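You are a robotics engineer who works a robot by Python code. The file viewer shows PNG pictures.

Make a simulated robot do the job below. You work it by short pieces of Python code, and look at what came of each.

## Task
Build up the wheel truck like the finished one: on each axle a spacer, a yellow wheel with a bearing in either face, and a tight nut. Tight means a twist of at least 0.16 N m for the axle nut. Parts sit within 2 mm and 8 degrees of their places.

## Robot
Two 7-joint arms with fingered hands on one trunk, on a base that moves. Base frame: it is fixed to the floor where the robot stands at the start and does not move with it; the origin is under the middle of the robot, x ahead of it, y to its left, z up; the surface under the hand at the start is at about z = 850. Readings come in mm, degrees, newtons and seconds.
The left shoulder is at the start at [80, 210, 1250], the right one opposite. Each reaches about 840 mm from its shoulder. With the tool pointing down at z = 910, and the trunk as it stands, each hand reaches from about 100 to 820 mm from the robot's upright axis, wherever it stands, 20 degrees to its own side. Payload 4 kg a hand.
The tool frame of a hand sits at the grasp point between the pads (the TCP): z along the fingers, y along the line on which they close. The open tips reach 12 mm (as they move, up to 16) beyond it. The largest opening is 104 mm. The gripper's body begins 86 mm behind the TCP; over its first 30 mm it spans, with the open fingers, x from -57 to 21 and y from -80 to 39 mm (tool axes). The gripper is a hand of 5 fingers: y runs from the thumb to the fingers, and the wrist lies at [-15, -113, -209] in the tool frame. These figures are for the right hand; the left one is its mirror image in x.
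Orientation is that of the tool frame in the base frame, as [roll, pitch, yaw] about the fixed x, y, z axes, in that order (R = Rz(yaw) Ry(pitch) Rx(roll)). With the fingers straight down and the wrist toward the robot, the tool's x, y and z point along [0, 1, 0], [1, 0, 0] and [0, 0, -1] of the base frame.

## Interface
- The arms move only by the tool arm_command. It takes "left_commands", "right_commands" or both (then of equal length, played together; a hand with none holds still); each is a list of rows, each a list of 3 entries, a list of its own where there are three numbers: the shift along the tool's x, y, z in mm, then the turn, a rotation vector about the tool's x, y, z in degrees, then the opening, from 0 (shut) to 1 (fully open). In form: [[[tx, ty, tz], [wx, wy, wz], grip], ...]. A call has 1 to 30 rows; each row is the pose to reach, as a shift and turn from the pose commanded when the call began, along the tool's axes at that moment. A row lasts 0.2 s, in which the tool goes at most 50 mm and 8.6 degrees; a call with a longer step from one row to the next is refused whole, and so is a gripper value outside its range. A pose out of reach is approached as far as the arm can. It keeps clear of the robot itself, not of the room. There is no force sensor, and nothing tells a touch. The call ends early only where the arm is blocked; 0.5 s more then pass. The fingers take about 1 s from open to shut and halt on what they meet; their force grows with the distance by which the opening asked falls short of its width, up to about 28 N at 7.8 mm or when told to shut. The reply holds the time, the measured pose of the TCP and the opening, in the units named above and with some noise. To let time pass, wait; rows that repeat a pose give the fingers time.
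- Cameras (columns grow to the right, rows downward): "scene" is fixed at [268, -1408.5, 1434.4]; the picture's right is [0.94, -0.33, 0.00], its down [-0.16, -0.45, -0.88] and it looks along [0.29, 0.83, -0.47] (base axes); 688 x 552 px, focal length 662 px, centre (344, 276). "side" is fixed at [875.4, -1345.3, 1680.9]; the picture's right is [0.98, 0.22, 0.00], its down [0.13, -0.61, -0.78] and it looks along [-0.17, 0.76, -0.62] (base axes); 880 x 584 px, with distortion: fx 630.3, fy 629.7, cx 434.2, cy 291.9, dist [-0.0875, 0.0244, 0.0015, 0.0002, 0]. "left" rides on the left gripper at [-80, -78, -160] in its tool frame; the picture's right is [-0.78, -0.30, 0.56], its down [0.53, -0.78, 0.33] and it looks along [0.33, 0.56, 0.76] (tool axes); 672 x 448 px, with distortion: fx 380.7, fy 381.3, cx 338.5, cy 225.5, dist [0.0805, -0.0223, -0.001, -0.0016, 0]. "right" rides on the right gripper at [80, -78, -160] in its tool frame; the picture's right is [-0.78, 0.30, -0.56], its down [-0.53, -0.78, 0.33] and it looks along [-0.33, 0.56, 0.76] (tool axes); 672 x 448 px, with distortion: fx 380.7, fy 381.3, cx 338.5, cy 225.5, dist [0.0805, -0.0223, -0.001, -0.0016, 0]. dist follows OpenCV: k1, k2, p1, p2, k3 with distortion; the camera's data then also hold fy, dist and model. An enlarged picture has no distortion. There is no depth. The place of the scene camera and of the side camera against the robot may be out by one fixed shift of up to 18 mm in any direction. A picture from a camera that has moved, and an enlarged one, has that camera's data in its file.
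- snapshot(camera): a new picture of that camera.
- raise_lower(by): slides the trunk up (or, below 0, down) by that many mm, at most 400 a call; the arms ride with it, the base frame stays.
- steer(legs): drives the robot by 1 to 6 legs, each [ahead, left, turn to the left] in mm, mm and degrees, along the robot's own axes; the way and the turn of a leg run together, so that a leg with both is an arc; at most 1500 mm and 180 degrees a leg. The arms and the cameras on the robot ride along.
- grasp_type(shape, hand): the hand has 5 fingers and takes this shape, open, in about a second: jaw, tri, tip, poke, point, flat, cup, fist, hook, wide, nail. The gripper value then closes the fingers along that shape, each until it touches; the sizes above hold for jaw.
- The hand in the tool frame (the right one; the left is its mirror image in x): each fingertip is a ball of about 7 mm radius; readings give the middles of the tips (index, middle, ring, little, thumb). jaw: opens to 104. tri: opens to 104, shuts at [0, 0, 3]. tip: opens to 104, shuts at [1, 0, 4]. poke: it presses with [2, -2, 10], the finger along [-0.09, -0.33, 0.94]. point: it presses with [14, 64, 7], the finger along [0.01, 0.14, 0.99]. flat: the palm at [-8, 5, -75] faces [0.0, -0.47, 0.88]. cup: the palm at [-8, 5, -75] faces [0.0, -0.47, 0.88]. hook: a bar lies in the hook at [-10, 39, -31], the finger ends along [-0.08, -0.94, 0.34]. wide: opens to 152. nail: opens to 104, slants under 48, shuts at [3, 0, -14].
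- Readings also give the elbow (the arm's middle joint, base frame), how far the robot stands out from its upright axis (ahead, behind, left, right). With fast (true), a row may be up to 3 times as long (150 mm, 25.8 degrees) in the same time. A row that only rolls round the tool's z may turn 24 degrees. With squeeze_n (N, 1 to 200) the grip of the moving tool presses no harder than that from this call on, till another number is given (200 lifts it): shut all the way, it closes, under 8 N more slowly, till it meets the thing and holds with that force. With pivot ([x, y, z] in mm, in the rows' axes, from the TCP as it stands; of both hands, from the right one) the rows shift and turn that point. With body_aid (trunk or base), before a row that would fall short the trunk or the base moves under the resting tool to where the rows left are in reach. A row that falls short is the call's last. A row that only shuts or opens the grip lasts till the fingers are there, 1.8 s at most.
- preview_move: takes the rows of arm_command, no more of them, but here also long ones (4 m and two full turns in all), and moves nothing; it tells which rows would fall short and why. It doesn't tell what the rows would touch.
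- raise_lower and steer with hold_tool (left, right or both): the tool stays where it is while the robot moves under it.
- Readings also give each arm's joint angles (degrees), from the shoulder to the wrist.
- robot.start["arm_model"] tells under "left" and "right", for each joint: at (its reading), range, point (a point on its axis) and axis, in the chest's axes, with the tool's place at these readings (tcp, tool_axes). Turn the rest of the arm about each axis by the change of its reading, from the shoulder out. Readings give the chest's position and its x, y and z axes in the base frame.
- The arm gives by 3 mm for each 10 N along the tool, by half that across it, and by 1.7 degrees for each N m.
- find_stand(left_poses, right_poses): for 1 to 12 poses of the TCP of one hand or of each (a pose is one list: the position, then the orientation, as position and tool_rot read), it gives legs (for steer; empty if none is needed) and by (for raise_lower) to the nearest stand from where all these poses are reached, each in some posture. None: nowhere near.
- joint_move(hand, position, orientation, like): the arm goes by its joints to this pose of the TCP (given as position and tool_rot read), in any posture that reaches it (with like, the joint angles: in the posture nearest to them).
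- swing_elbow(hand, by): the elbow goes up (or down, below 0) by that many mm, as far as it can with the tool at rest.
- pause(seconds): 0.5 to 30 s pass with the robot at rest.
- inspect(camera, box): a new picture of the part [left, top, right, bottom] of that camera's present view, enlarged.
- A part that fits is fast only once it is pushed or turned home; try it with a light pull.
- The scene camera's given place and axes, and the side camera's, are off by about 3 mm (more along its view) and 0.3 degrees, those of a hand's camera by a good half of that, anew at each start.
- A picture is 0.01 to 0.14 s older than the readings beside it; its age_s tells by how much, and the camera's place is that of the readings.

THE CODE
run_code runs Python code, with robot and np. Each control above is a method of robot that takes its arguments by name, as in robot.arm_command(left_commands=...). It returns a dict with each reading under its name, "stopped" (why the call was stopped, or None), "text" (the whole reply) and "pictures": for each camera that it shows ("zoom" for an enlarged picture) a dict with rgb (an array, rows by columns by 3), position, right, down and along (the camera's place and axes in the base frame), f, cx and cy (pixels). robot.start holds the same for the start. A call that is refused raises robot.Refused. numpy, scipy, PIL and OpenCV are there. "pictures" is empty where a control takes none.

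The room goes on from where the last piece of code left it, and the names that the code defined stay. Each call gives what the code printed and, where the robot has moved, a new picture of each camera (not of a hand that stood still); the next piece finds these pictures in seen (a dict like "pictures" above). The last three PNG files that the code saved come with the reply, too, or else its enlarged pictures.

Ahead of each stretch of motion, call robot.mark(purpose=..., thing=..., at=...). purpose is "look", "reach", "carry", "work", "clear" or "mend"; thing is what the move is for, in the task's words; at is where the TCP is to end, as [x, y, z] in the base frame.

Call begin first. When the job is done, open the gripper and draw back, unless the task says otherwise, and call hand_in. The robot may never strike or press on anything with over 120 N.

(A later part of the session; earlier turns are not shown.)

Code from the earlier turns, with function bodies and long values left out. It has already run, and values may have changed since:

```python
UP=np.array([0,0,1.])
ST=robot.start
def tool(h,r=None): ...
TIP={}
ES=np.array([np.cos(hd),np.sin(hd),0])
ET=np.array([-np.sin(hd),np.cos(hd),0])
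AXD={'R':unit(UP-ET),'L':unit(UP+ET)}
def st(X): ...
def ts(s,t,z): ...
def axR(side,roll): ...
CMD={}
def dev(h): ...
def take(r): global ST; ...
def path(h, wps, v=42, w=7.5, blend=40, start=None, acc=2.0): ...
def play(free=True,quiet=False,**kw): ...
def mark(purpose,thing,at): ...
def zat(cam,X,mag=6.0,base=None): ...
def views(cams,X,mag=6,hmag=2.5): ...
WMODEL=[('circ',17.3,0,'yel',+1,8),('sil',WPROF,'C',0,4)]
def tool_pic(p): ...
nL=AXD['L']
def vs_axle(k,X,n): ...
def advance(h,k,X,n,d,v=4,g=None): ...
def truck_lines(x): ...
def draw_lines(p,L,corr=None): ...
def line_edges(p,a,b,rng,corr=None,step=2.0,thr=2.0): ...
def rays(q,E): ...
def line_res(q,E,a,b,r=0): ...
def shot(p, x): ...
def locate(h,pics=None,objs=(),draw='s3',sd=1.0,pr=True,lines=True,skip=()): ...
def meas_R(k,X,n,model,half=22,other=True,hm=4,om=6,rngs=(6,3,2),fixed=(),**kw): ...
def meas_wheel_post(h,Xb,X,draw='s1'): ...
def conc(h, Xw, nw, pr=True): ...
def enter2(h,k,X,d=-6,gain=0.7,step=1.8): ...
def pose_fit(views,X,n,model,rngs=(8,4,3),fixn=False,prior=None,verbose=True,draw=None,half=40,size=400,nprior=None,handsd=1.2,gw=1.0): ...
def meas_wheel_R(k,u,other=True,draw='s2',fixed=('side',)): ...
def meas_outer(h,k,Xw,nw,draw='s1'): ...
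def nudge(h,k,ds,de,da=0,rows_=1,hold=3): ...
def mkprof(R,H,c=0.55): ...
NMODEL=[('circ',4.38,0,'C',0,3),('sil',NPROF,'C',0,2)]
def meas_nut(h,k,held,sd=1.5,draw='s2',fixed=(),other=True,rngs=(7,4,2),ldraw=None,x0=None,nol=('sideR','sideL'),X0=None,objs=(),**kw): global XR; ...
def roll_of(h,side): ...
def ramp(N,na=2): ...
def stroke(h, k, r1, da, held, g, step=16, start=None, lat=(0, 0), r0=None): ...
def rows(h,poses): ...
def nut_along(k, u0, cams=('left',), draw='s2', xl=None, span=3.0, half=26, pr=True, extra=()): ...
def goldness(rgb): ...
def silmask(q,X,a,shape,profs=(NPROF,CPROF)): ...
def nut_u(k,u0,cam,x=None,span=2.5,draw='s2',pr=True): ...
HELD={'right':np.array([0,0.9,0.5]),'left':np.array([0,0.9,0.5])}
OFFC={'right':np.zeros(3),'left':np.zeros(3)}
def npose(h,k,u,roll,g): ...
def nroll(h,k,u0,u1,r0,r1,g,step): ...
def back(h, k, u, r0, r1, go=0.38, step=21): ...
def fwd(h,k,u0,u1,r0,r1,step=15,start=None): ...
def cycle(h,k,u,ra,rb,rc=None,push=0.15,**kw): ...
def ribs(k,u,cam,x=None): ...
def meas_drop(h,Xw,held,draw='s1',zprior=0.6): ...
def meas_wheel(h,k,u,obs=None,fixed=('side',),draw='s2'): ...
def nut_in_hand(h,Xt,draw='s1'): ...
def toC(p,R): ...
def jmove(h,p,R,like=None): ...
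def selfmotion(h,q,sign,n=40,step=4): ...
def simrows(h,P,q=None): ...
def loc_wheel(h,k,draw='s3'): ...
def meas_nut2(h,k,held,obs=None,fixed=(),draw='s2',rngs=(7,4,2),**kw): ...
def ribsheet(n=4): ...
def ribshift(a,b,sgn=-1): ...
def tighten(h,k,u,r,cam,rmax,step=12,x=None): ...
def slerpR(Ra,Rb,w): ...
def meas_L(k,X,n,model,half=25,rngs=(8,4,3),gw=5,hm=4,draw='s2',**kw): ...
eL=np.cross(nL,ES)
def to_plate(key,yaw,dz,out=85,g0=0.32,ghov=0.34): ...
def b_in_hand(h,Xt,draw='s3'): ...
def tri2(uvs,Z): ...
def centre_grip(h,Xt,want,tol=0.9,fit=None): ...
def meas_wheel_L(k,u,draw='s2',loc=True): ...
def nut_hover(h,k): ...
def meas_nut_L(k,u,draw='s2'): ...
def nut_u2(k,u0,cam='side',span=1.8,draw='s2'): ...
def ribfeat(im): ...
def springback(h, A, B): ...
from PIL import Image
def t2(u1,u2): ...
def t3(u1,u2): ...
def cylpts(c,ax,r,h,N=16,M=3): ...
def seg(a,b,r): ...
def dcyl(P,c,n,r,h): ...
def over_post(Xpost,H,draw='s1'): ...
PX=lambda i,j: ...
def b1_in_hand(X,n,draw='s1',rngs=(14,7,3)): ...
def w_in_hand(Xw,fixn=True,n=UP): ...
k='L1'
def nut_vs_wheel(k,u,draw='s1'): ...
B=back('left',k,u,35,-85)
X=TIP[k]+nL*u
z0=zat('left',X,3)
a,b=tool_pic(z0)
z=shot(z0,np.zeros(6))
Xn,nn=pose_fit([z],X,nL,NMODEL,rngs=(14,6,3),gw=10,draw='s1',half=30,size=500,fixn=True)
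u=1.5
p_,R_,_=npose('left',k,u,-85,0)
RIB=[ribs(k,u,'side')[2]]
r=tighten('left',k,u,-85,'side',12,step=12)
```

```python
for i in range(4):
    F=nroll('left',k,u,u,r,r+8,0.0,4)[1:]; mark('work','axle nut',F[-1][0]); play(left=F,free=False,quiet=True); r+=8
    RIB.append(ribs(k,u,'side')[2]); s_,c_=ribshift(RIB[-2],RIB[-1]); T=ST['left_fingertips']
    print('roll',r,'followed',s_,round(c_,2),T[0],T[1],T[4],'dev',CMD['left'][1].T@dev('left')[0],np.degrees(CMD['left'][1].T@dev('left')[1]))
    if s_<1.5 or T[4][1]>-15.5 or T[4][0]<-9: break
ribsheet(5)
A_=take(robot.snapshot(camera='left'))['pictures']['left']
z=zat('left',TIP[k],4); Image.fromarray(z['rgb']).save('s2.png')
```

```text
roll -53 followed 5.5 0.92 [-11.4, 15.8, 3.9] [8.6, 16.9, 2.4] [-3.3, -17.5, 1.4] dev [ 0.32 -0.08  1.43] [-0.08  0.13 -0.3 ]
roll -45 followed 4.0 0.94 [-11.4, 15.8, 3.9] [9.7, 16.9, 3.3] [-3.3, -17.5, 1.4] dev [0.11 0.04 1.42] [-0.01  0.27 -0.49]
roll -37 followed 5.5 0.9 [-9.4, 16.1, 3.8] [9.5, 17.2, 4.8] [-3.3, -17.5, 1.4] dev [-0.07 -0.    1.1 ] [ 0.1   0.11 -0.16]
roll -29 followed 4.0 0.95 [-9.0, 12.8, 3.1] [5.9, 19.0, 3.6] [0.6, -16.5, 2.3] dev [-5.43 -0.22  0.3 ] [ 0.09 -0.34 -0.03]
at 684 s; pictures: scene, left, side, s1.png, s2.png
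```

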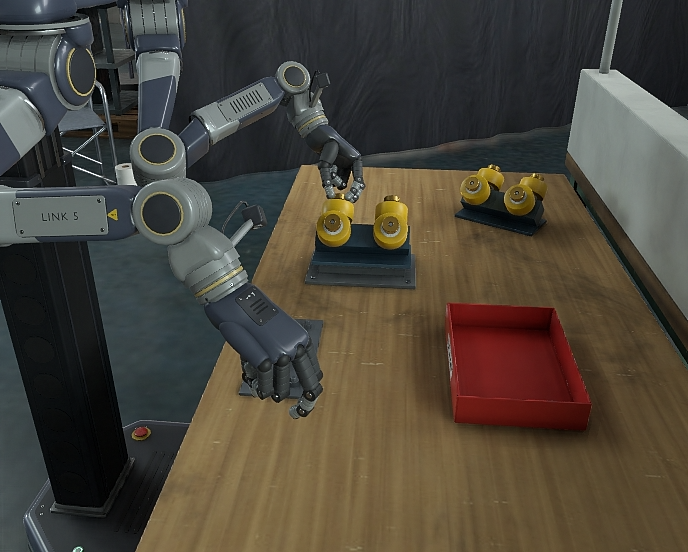

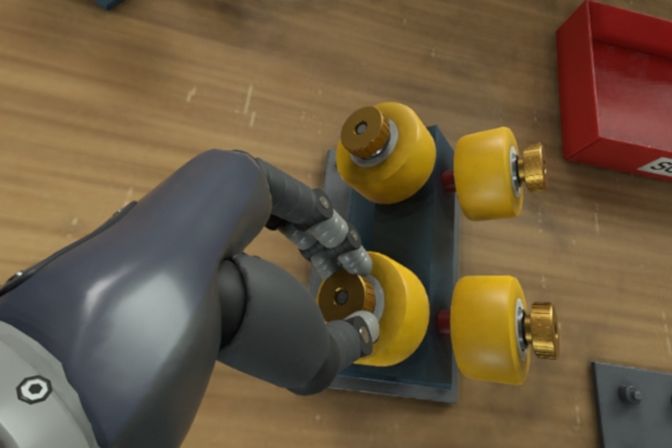

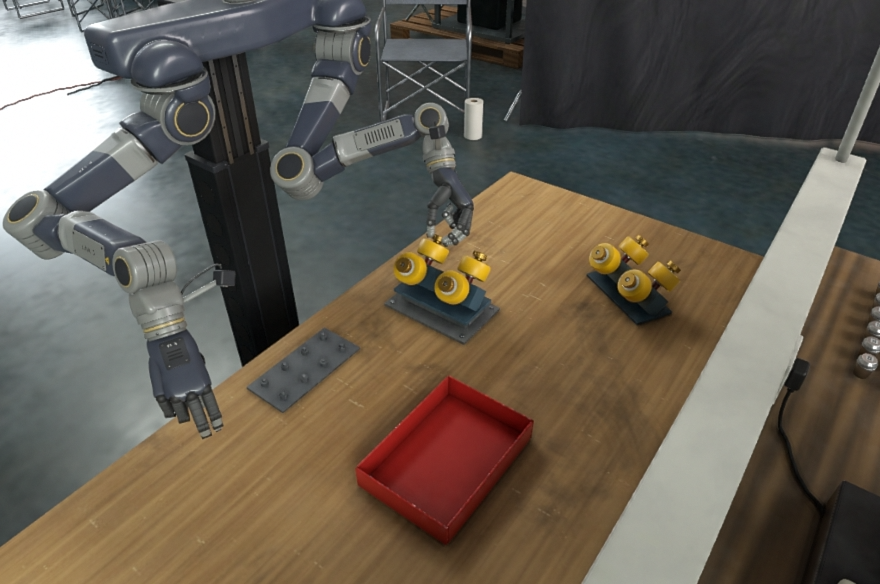

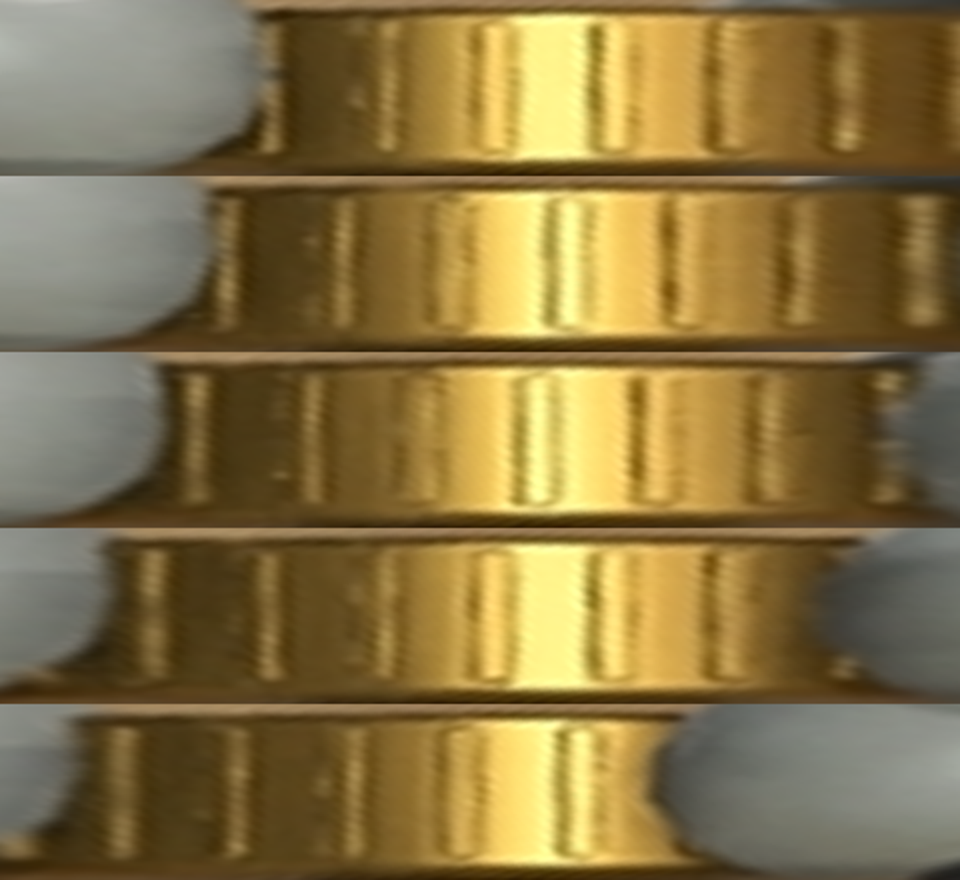

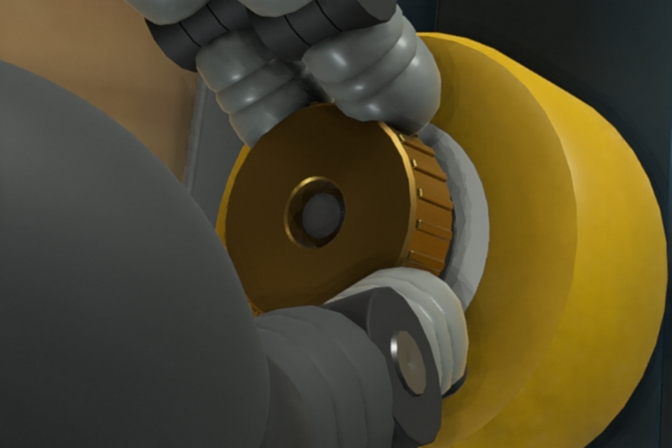

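```python
p,R=CMD['left']; mark('work','axle nut',p)
play(left=[(p,R,0.38)],free=False)
B_=take(robot.snapshot(camera='left'))['pictures']['left']
try: springback('left',A_,B_)
except Exception as e: print(e)
RIB.append(ribs(k,u,'side')[2]); print('rib shift on release',ribshift(RIB[-2],RIB[-1]))
um=nut_u2(k,u); u=1.4
HELD['left']=np.array([0.8,0.6,0.0]); OFFC['left']=ES*0.1+eL*0.3+nL*1.0
B=back('left',k,u,r,-70,step=14)[1:]; play(left=B+[B[-1]],free=False); r=-70
X=TIP[k]+nL*u; z0=zat('left',X,3); a,b=tool_pic(z0); z=shot(z0,np.zeros(6))
Xn,nn=pose_fit([z],X,nL,NMODEL,rngs=(14,6,3),gw=10,draw='s1',half=30,size=500,fixn=True); print('in hand',b.T@(Xn-a))
```

```text
left t=685.7 st=[717.77   0.5  975.1 ] dev_tool=[ 0.34  0.06 -0.79] rot=[ 0.22 -0.1   0.02] open=41.6 q=[-70.  49.  92. 118. -13. -94.   7.] chestz=1252.4
shift [ 3.79 -0.41 -0.9 ] turn [0.   0.27 0.  ] sd [0.02 0.01 0.01] 399
rib shift on release (np.float64(0.0), np.float32(0.96941096))
L1 nut top along 1.35
left t=687.4 st=[717.6    0.65 975.  ] dev_tool=[ 0.42 -0.53 -0.52] rot=[ 0.14 -0.25  0.03] open=41.6 q=[ -65.   63.   83.  108.  -50. -100.   41.] chestz=1251.1
fit [('left', 'circ', 46, 58, -0.07), ('left', 'sil', 59, 97, -0.07)] []
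in hand [0.4  1.25 1.59]
at 687 s; pictures: scene, left, side, s2.png, s1.png
```

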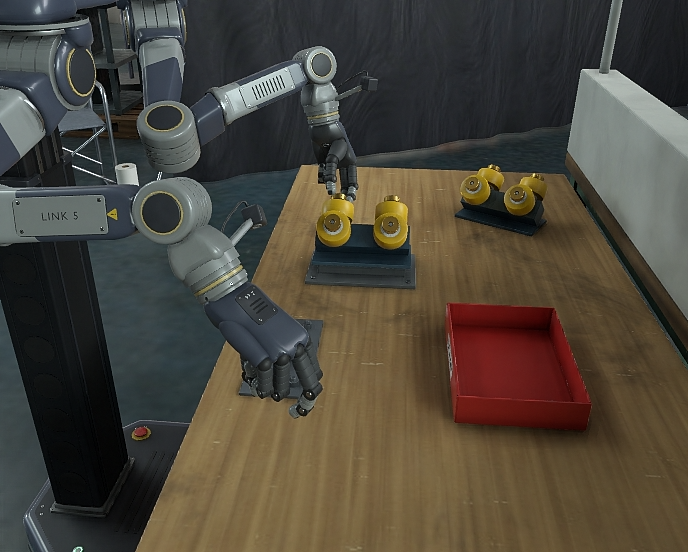

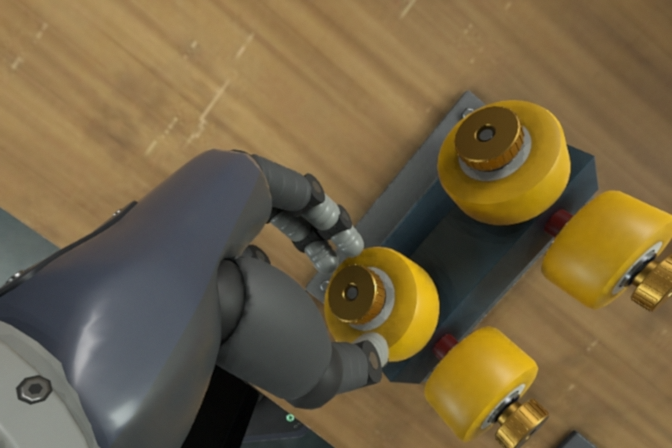

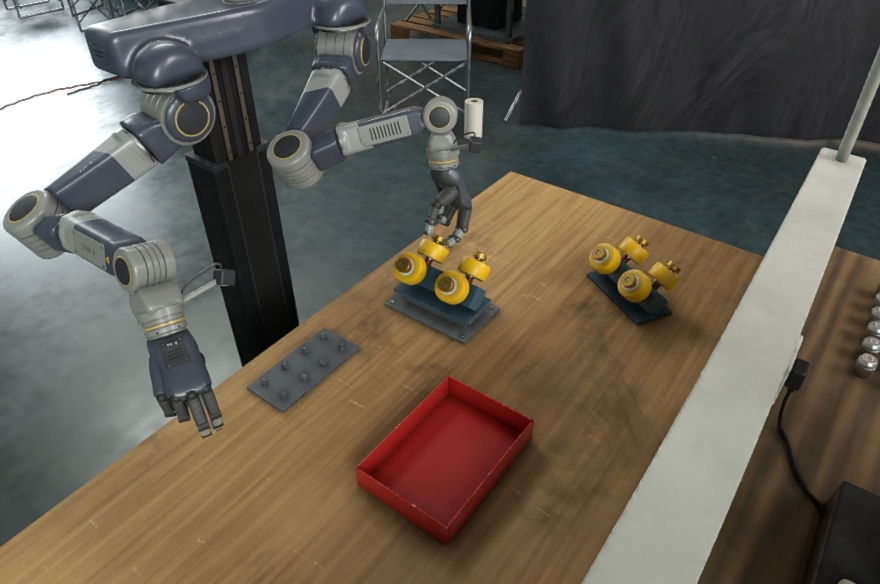

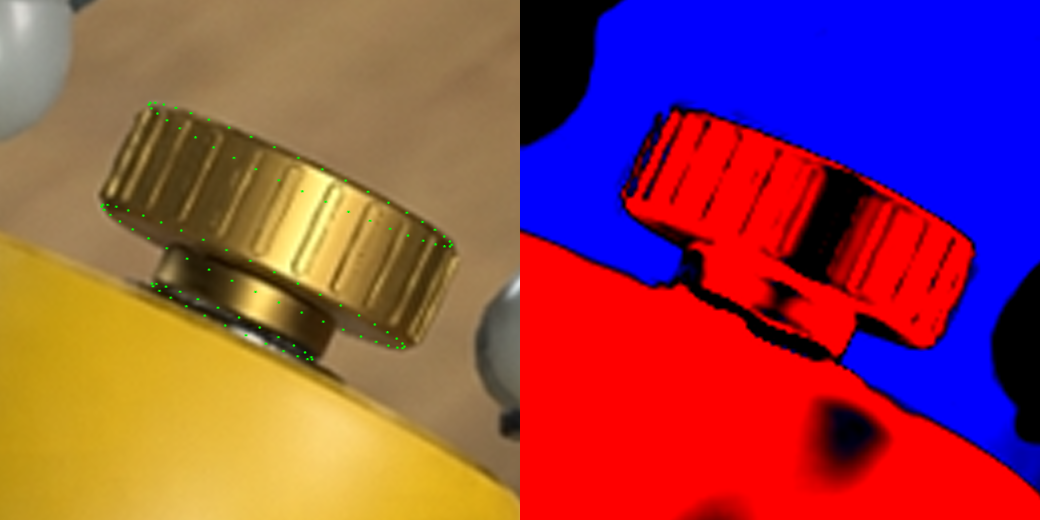

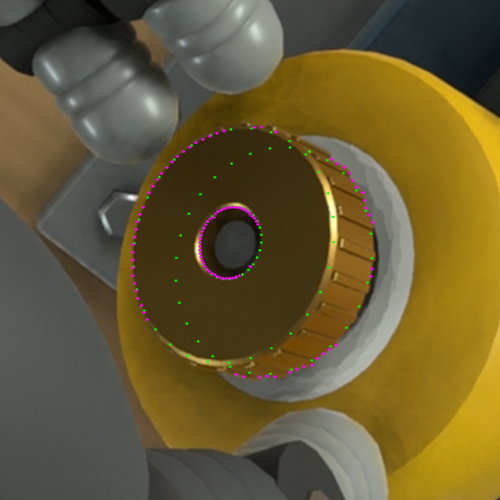

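```python
OFFC['left']=ES*0.1+eL*0.3-nL*0.4
p_,R_,_=npose('left',k,u,r,0)
mark('work','axle nut',p_)
play(left=[(p_,R_,0.38),(p_,R_,0.38),(p_,R_,0.0)],free=False,squeeze_n=200); print(ST['left_fingertips'])
RIB=[ribs(k,u,'side')[2]]; tot=0
for i in range(4):
    F=nroll('left',k,u,u,r,r+9,0.0,5)[1:]; play(left=F,free=False,quiet=True); r+=9
    RIB.append(ribs(k,u,'side')[2]); s_,c_=ribshift(RIB[-2],RIB[-1]); T=ST['left_fingertips']; dv_=CMD['left'][1].T@dev('left')[0]; tot+=s_
    print('roll',r,'followed',s_,round(c_,2),T[0],T[1],T[4],'dev',dv_,np.degrees(CMD['left'][1].T@dev('left')[1]))
    if (s_<1.5 and i>0) or T[4][1]>-15.5 or T[4][0]<-9 or abs(dv_[0])>3: break
ribsheet(5)
A_=take(robot.snapshot(camera='left'))['pictures']['left']
z=zat('left',TIP[k],4); Image.fromarray(z['rgb']).save('s2.png')
```

```text
left t=689.5 st=[718.27   0.62 972.5 ] dev_tool=[ 0.39  1.35 -0.14] rot=[ 0.14 -0.25  0.03] open=20.6 q=[ -65.   63.   83.  108.  -50. -100.   41.] chestz=1251.1
[[-8.5, 17.3, 3.3], [8.4, 16.9, 3.9], [24.4, -6.8, -59.5], [35.7, -7.7, -66.3], [0.0, -19.0, 3.1]]
roll -61 followed 0.0 0.99 [-8.3, 16.3, 3.9] [8.9, 15.3, 4.0] [-3.2, -18.4, 3.2] dev [ 2.36 -0.08 -0.3 ] [-0.31  0.07  0.16]
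roll -52 followed 0.0 0.99 [-8.3, 16.3, 3.9] [11.4, 14.7, 2.6] [-4.8, -18.3, 2.1] dev [ 1.98 -0.23  0.07] [ 0.   -0.15 -0.04]
at 692 s; pictures: scene, left, side, s1.png, s2.png
```

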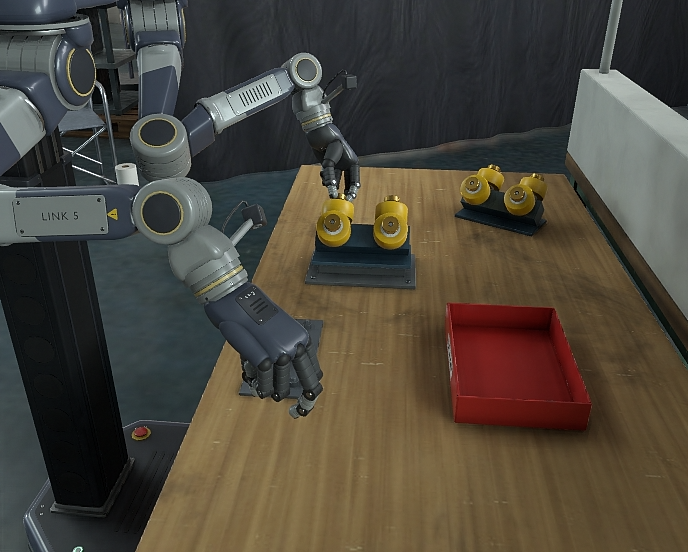

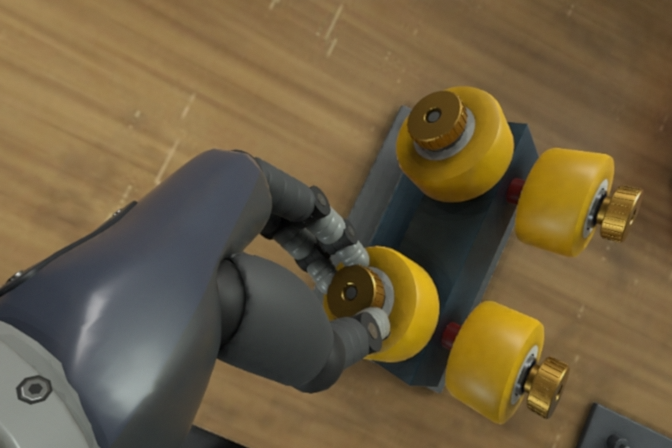

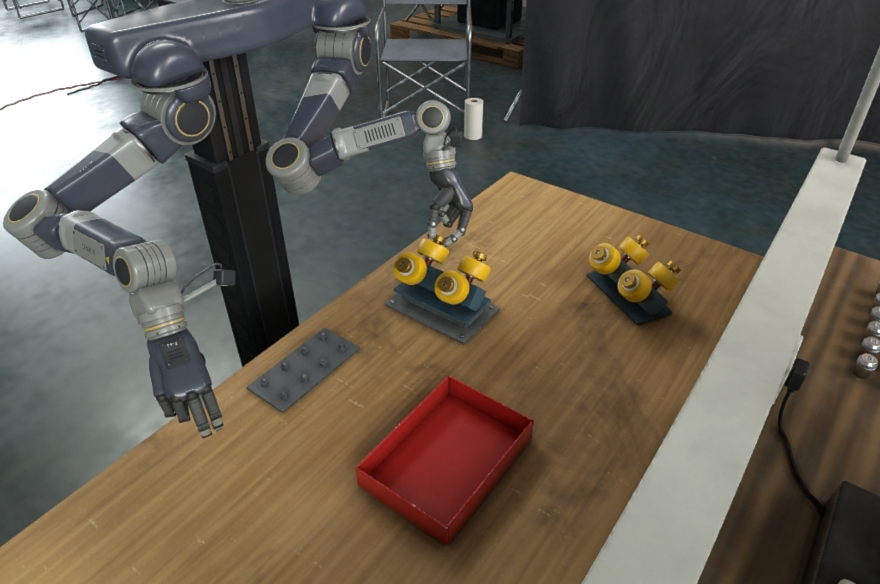

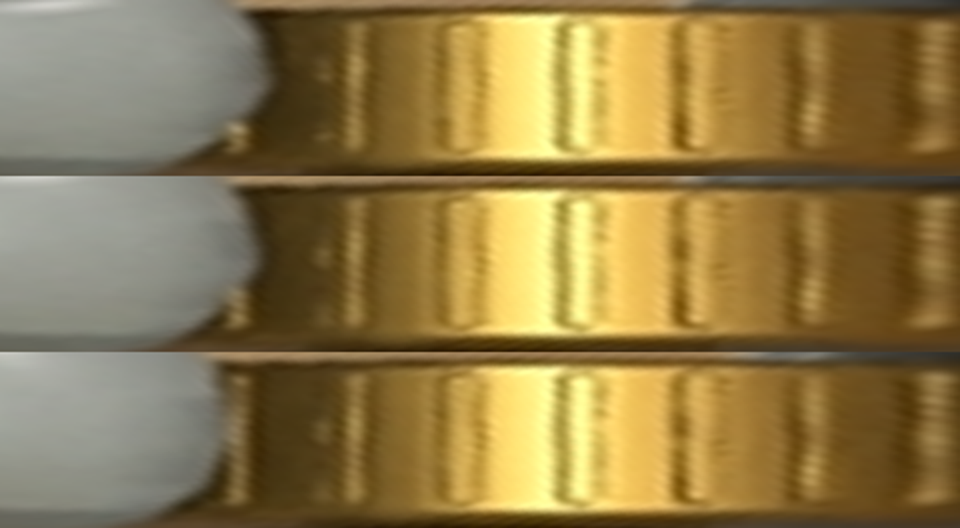

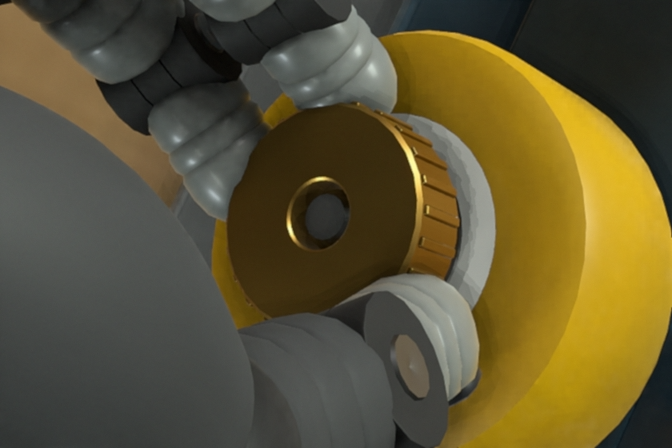

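```python
for i in range(2):
    F=nroll('left',k,u,u,r,r+8,0.0,5)[1:]; mark('work','axle nut',F[-1][0]); play(left=F,free=False,quiet=True); r+=8
    RIB.append(ribs(k,u,'side')[2]); s_,c_=ribshift(RIB[-2],RIB[-1]); T=ST['left_fingertips']; dv_=CMD['left'][1].T@dev('left')[0]
    print('roll',r,'followed',s_,round(c_,2),T[0],T[1],T[4],'dev',dv_,np.degrees(CMD['left'][1].T@dev('left')[1]))
    if T[4][1]>-16 or T[4][0]<-8 or abs(dv_[0])>3.5: break
ribsheet(4)
A_=take(robot.snapshot(camera='left'))['pictures']['left']
z=zat('left',TIP[k],4); Image.fromarray(z['rgb']).save('s2.png')
```

```text
roll -44 followed 0.0 0.98 [-8.3, 16.3, 3.9] [11.4, 14.7, 2.6] [-4.8, -18.3, 2.1] dev [ 0.31  0.16 -0.19] [-0.21 -0.   -0.66]
roll -36 followed 0.0 0.99 [-13.2, 8.7, 2.6] [11.2, 10.0, 3.8] [10.1, 5.0, -6.3] dev [ 3.09  7.86 -2.01] [-0.69  0.15 -0.32]
at 693 s; pictures: scene, left, side, s1.png, s2.png
```

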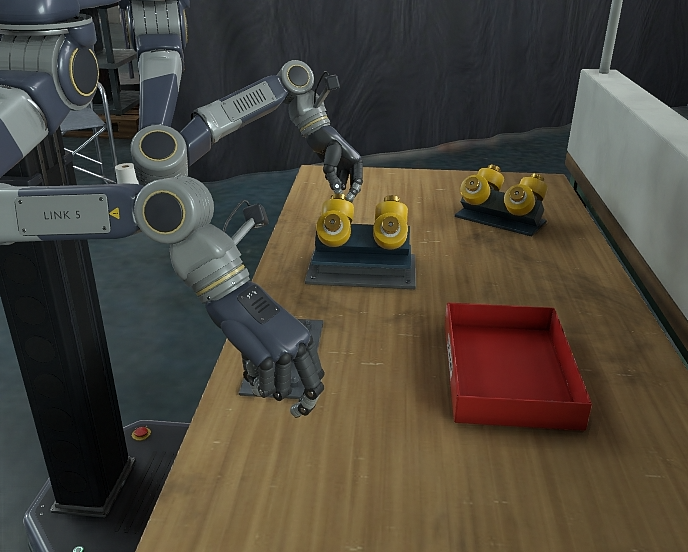

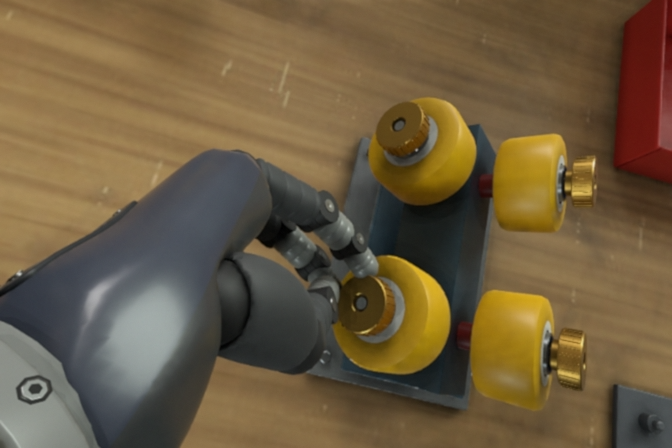

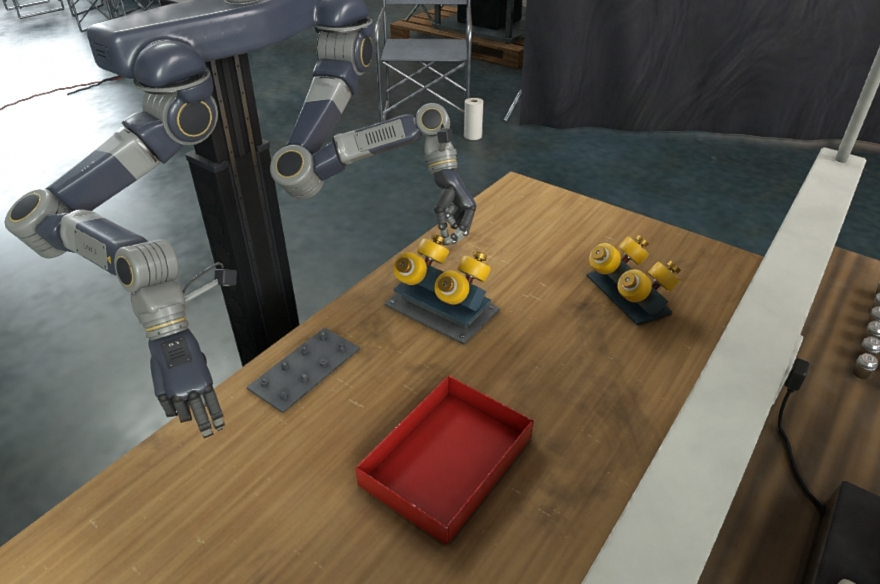

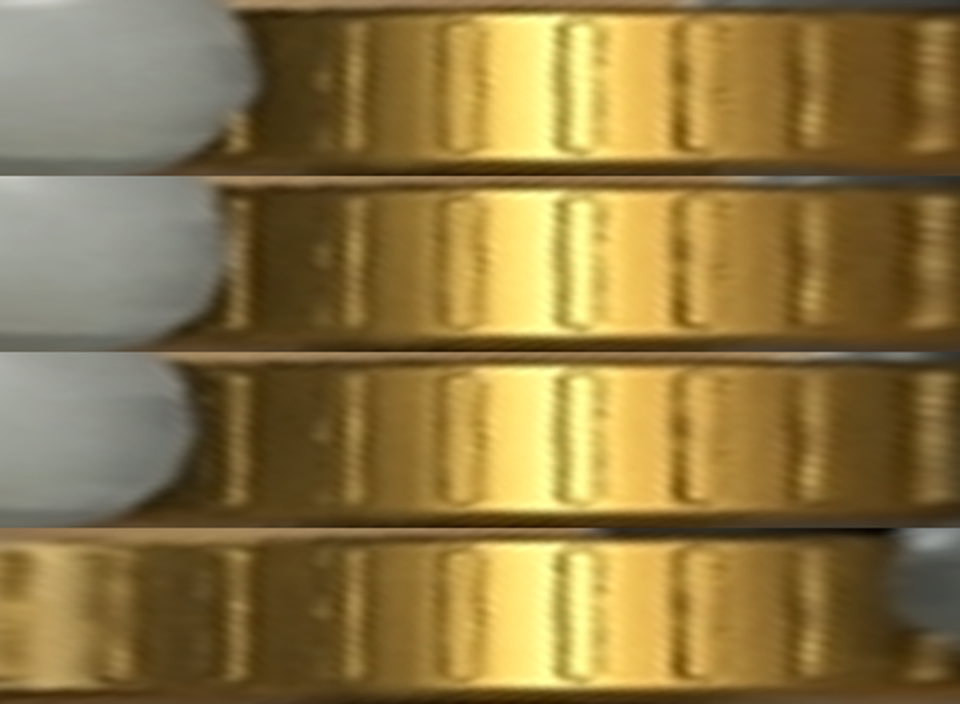

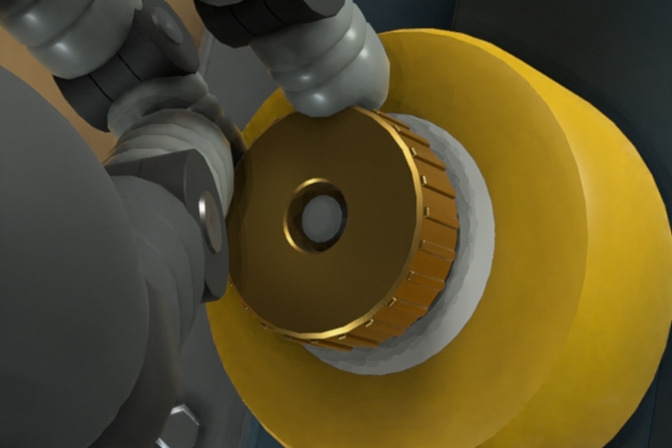

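```python
p,R=CMD['left']; pe=p+nL*130
mark('clear','axle nut',pe)
P=[(p+nL*1.5,R,0.14),(p+nL*5,R,0.24),(p+nL*11,R,0.33),(p+nL*19,R,0.42)]
Re=axR('L',-10)
P+=path('left',[(p+nL*60,slerpR(R,Re,0.3),0.6),(p+nL*60+ET*75+UP*10-ES*10,Re,0.7)],v=30,blend=25,acc=1.5,start=P[-1])
S=simrows('left',P); print([np.round(q_) for q_,_,_ in S[::3]],[round(e_,1) for _,e_,_ in S])
mark('clear','axle nut',P[-1][0])
play(left=P)
RIB.append(ribs(k,u,'side')[2]); print(ribshift(RIB[-2],RIB[-1]),ribshift(RIB[-1],RIB[-2])); ribsheet(3)
for kk in ('L1','L2'): nut_u2(kk,1.4,draw='s2' if kk=='L1' else 's3')
```

```text
[array([-70.,  52.,  90., 117., -21., -94.,  13.]), array([-66.,  53.,  87., 118., -22., -98.,  12.]), array([ -52.,   52.,   84.,  121.,  -12., -110.,   -5.]), array([ -32.,   81.,  102.,  117.,  -34., -112.,  -55.])] [np.float64(0.0), np.float64(0.0), np.float64(0.0), np.float64(0.0), np.float64(0.0), np.float64(0.0), np.float64(0.0), np.float64(0.0), np.float64(0.0), np.float64(0.0)]
left t=696.1 st=[ 708.84  116.89 1024.3 ] dev_tool=[0.97 1.42 1.11] rot=[ 0.28 -0.43  0.21] open=74.1 q=[ -32.   75.   99.  116.  -28. -116.  -50.] chestz=1249.7
(np.float64(0.0), np.float32(0.9769063)) (np.float64(0.0), np.float32(0.9769063))
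L1 nut top along 1.35
L2 nut top along 1.25
at 696 s; pictures: scene, left, side, s1.png, s2.png, s3.png
```

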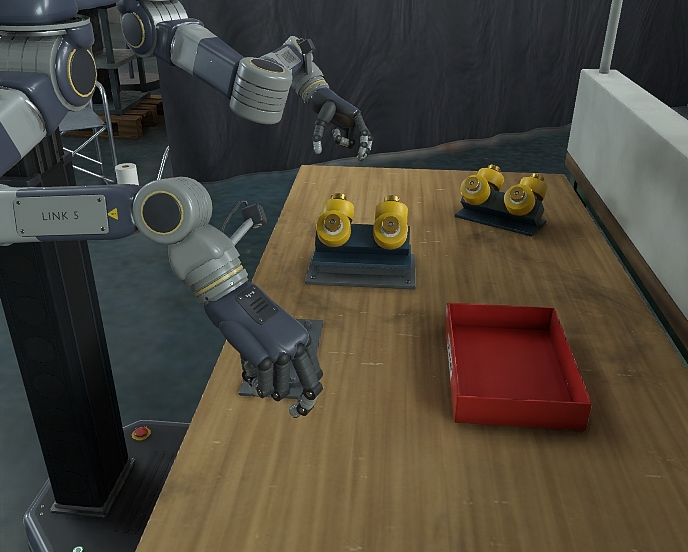

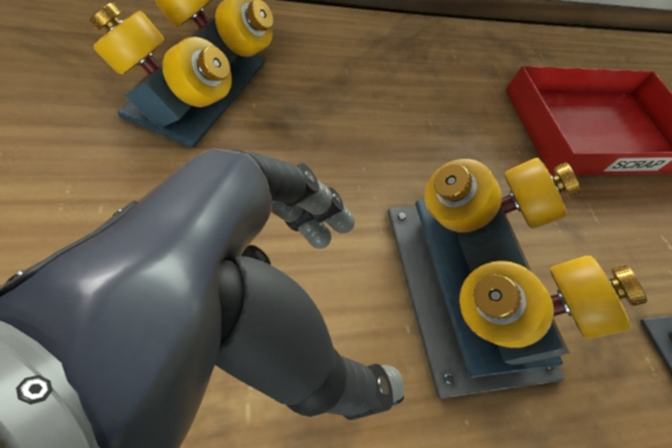

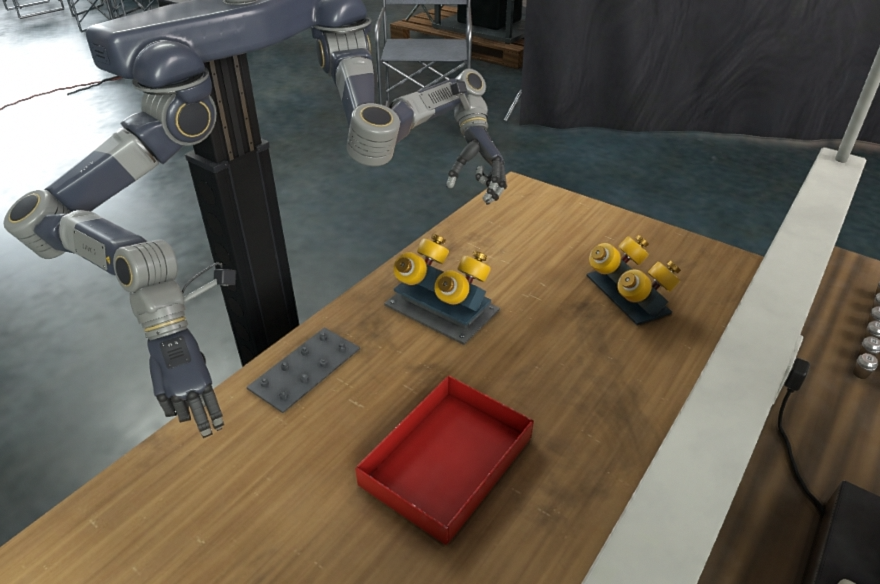

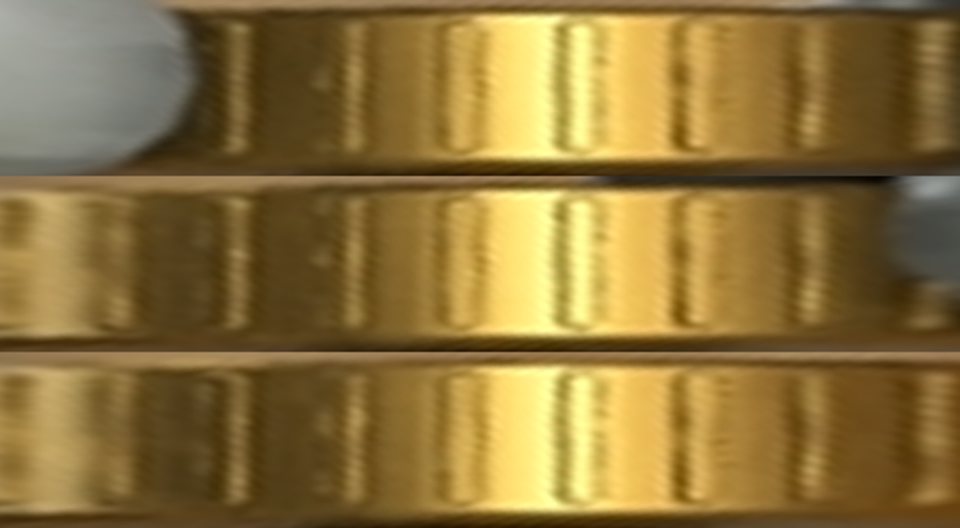

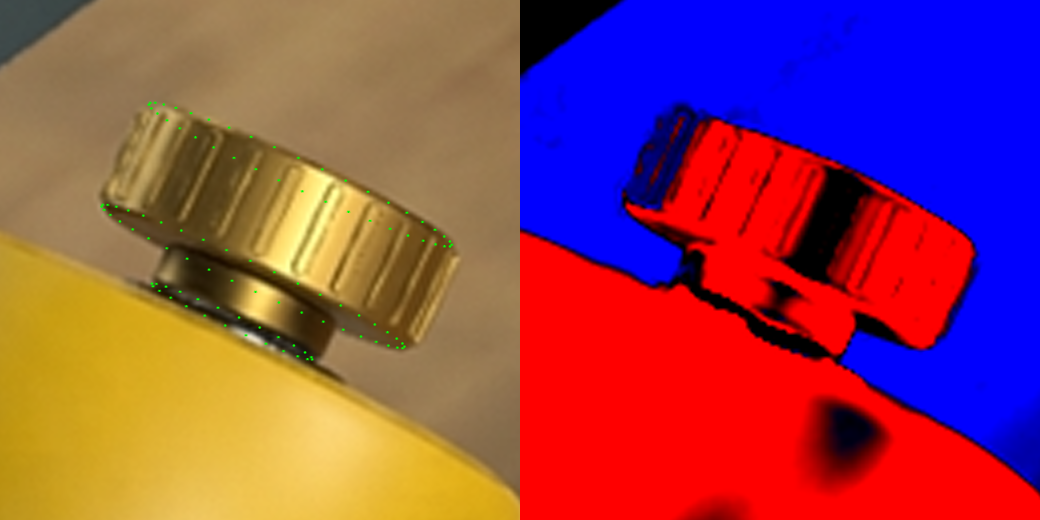

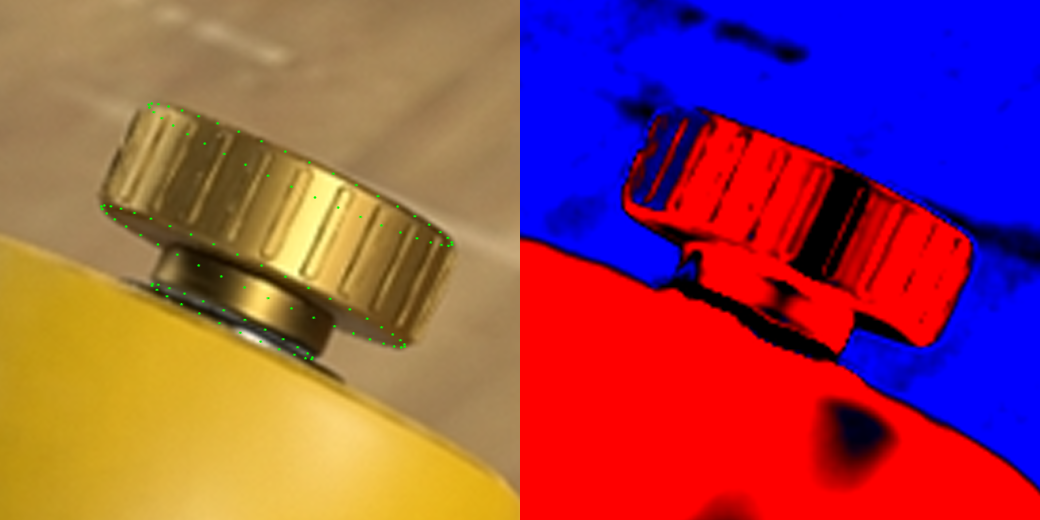

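```python
C=ts(768,-60,935); CF=ts(1055,215,920)
ims=[]
for cam,mag in (('side',4.5),('scene',4.0),('left',2.0)):
    for X in (C,CF):
        z=zat(cam,X,mag if not(cam=='left' and X is CF) else 2.6); ims.append(Image.fromarray(z['rgb']).resize((700,int(700*z['rgb'].shape[0]/z['rgb'].shape[1]))))
W=Image.new('RGB',(1400,sum(i.height for i in ims[::2]))); y=0
for i in range(0,6,2): W.paste(ims[i],(0,y)); W.paste(ims[i+1],(700,y)); y+=ims[i].height
W.save('s1.png')
for kk in ('L1','L2','R1','R2'):
    a=AXD[kk[0]]; V=views(('scene','side'),TIP[kk]-a*28)+[zat('left',TIP[kk]-a*28,5)]
    try:
        Xq,nq=pose_fit(V,TIP[kk]-a*15,a,[WMODEL[1]],rngs=(6,4,3),gw=8,verbose=False,handsd=2.5); vs_axle(kk,Xq,nq)
    except Exception as e: print(kk,e)
s0=robot.start['pictures']; now={c:take(robot.snapshot(camera=c))['pictures'][c]['rgb'] for c in('side','scene')}
Image.fromarray(np.vstack([np.hstack([s0['side']['rgb'],now['side']])])).save('s2.png')
print(ST['left_opening'],ST['right_opening'],st(tool('left')[0]),st(tool('right')[0]))
```

```text
L1 off s,e,along [  0.06   1.21 -15.21] tilt [-0.05  0.57]
L2 off s,e,along [  0.07   1.02 -15.25] tilt [0.01 0.2 ]
R1 off s,e,along [  0.09  -0.81 -15.32] tilt [ 0.23 -0.25]
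R2 off s,e,along [ -0.28  -0.87 -15.09] tilt [-0.18 -0.16]
74.1 42.2 [ 708.84  116.89 1024.3 ] [ 701.63 -568.61  952.7 ]
at 696 s; pictures: s1.png, s2.png
```

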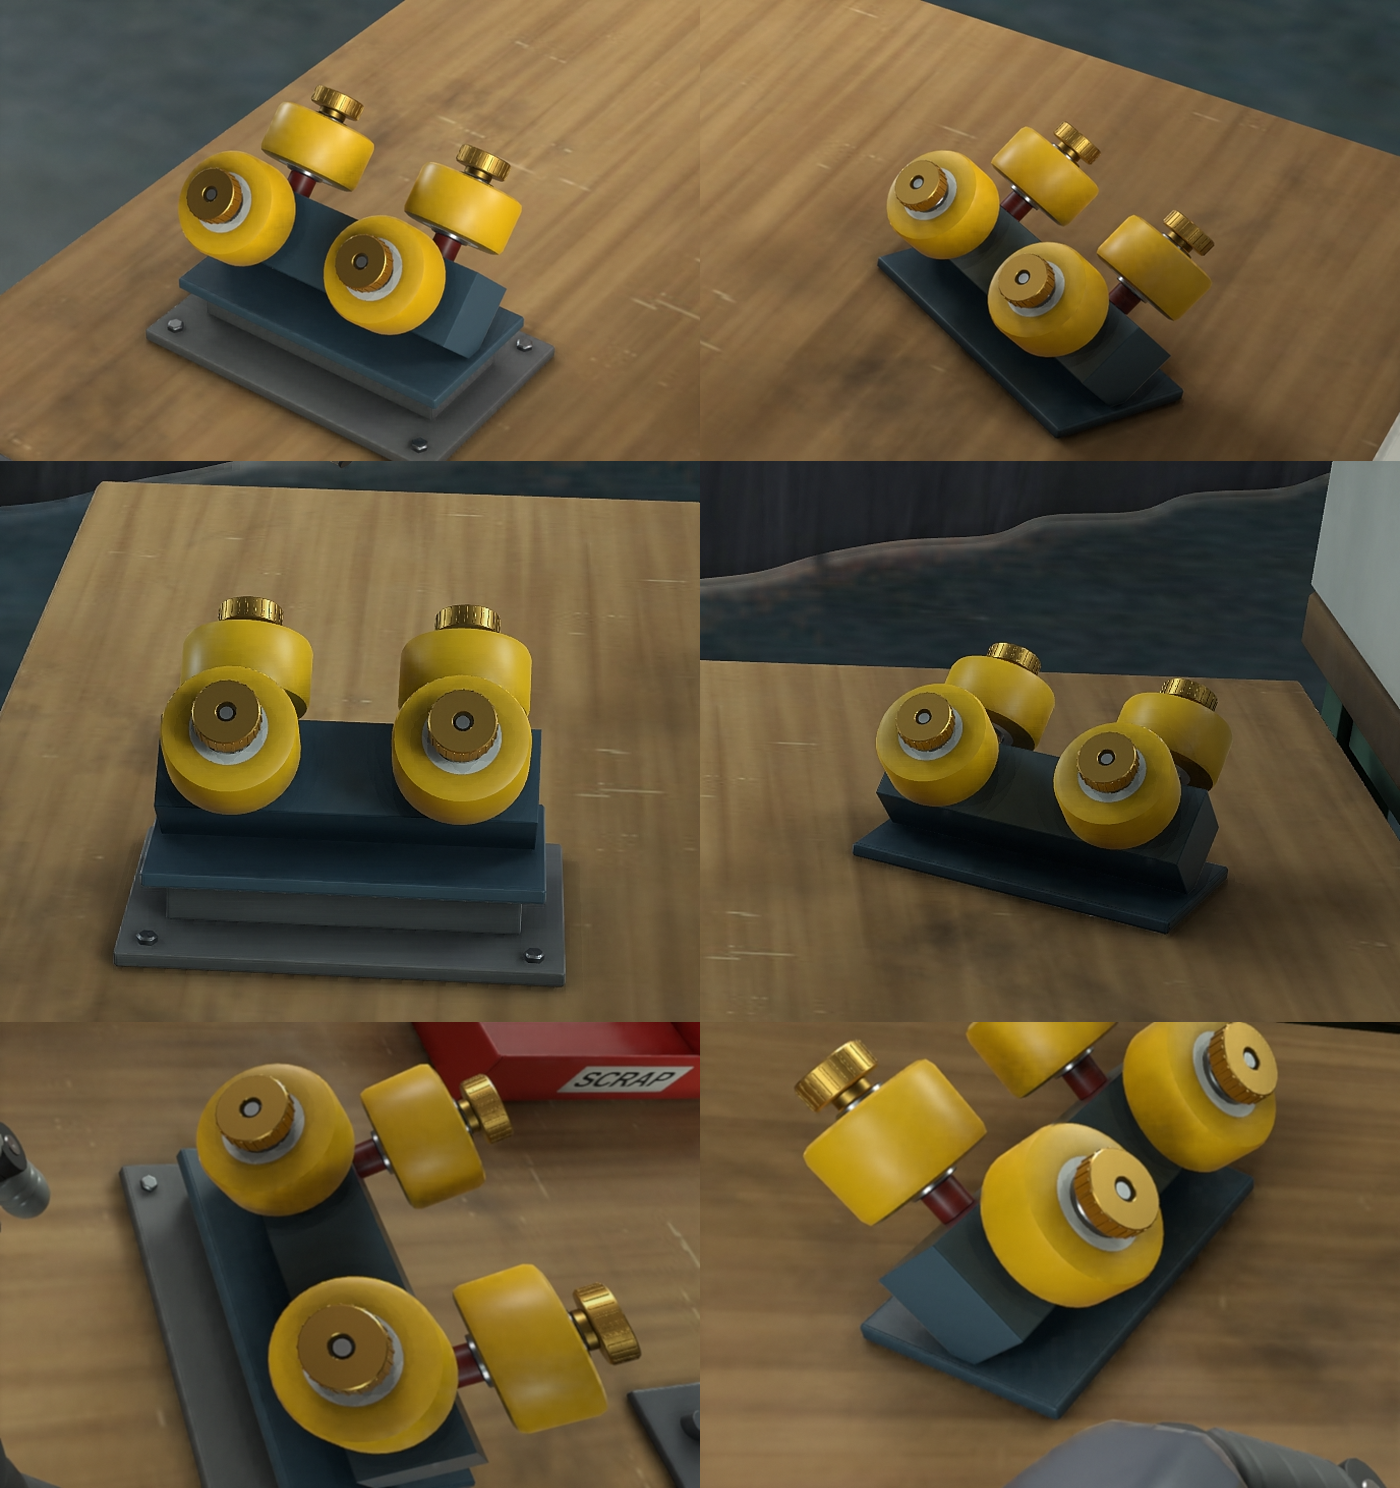

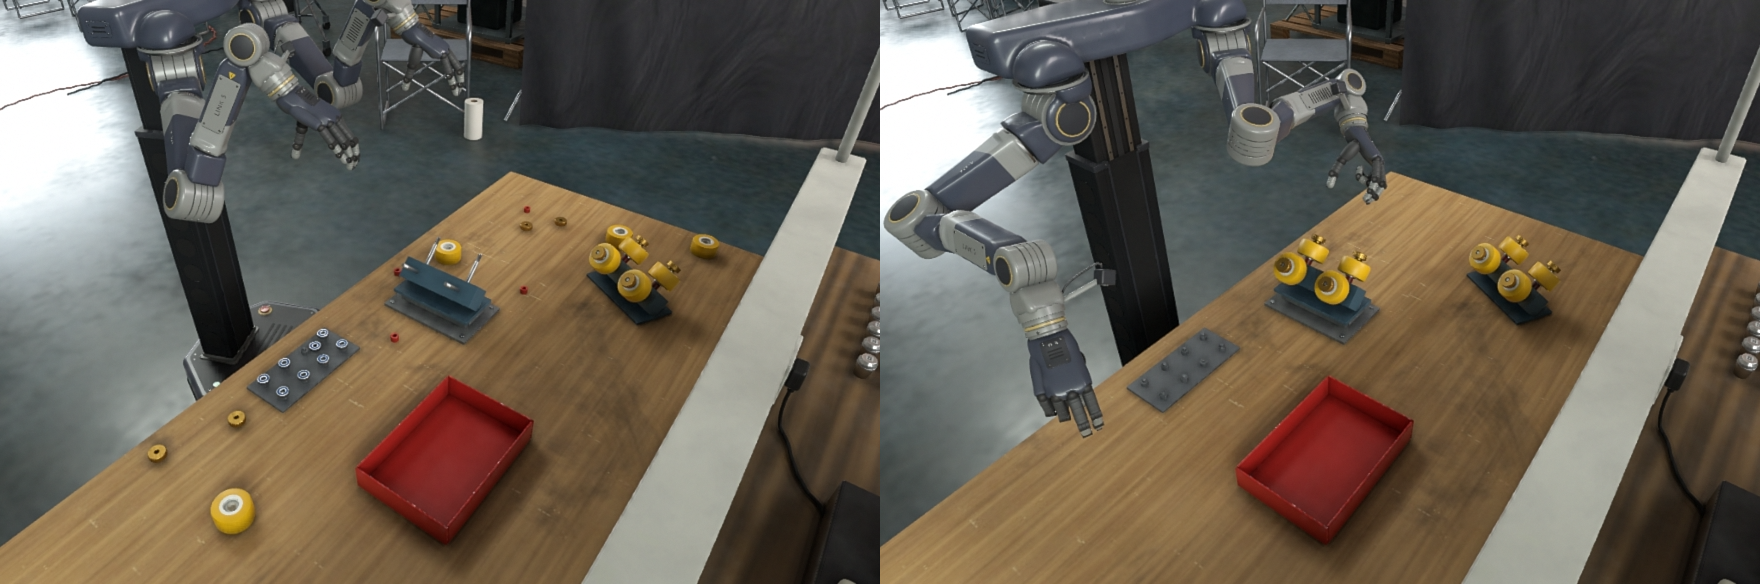

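Request:
hand_in()

```text
Handed in.
```

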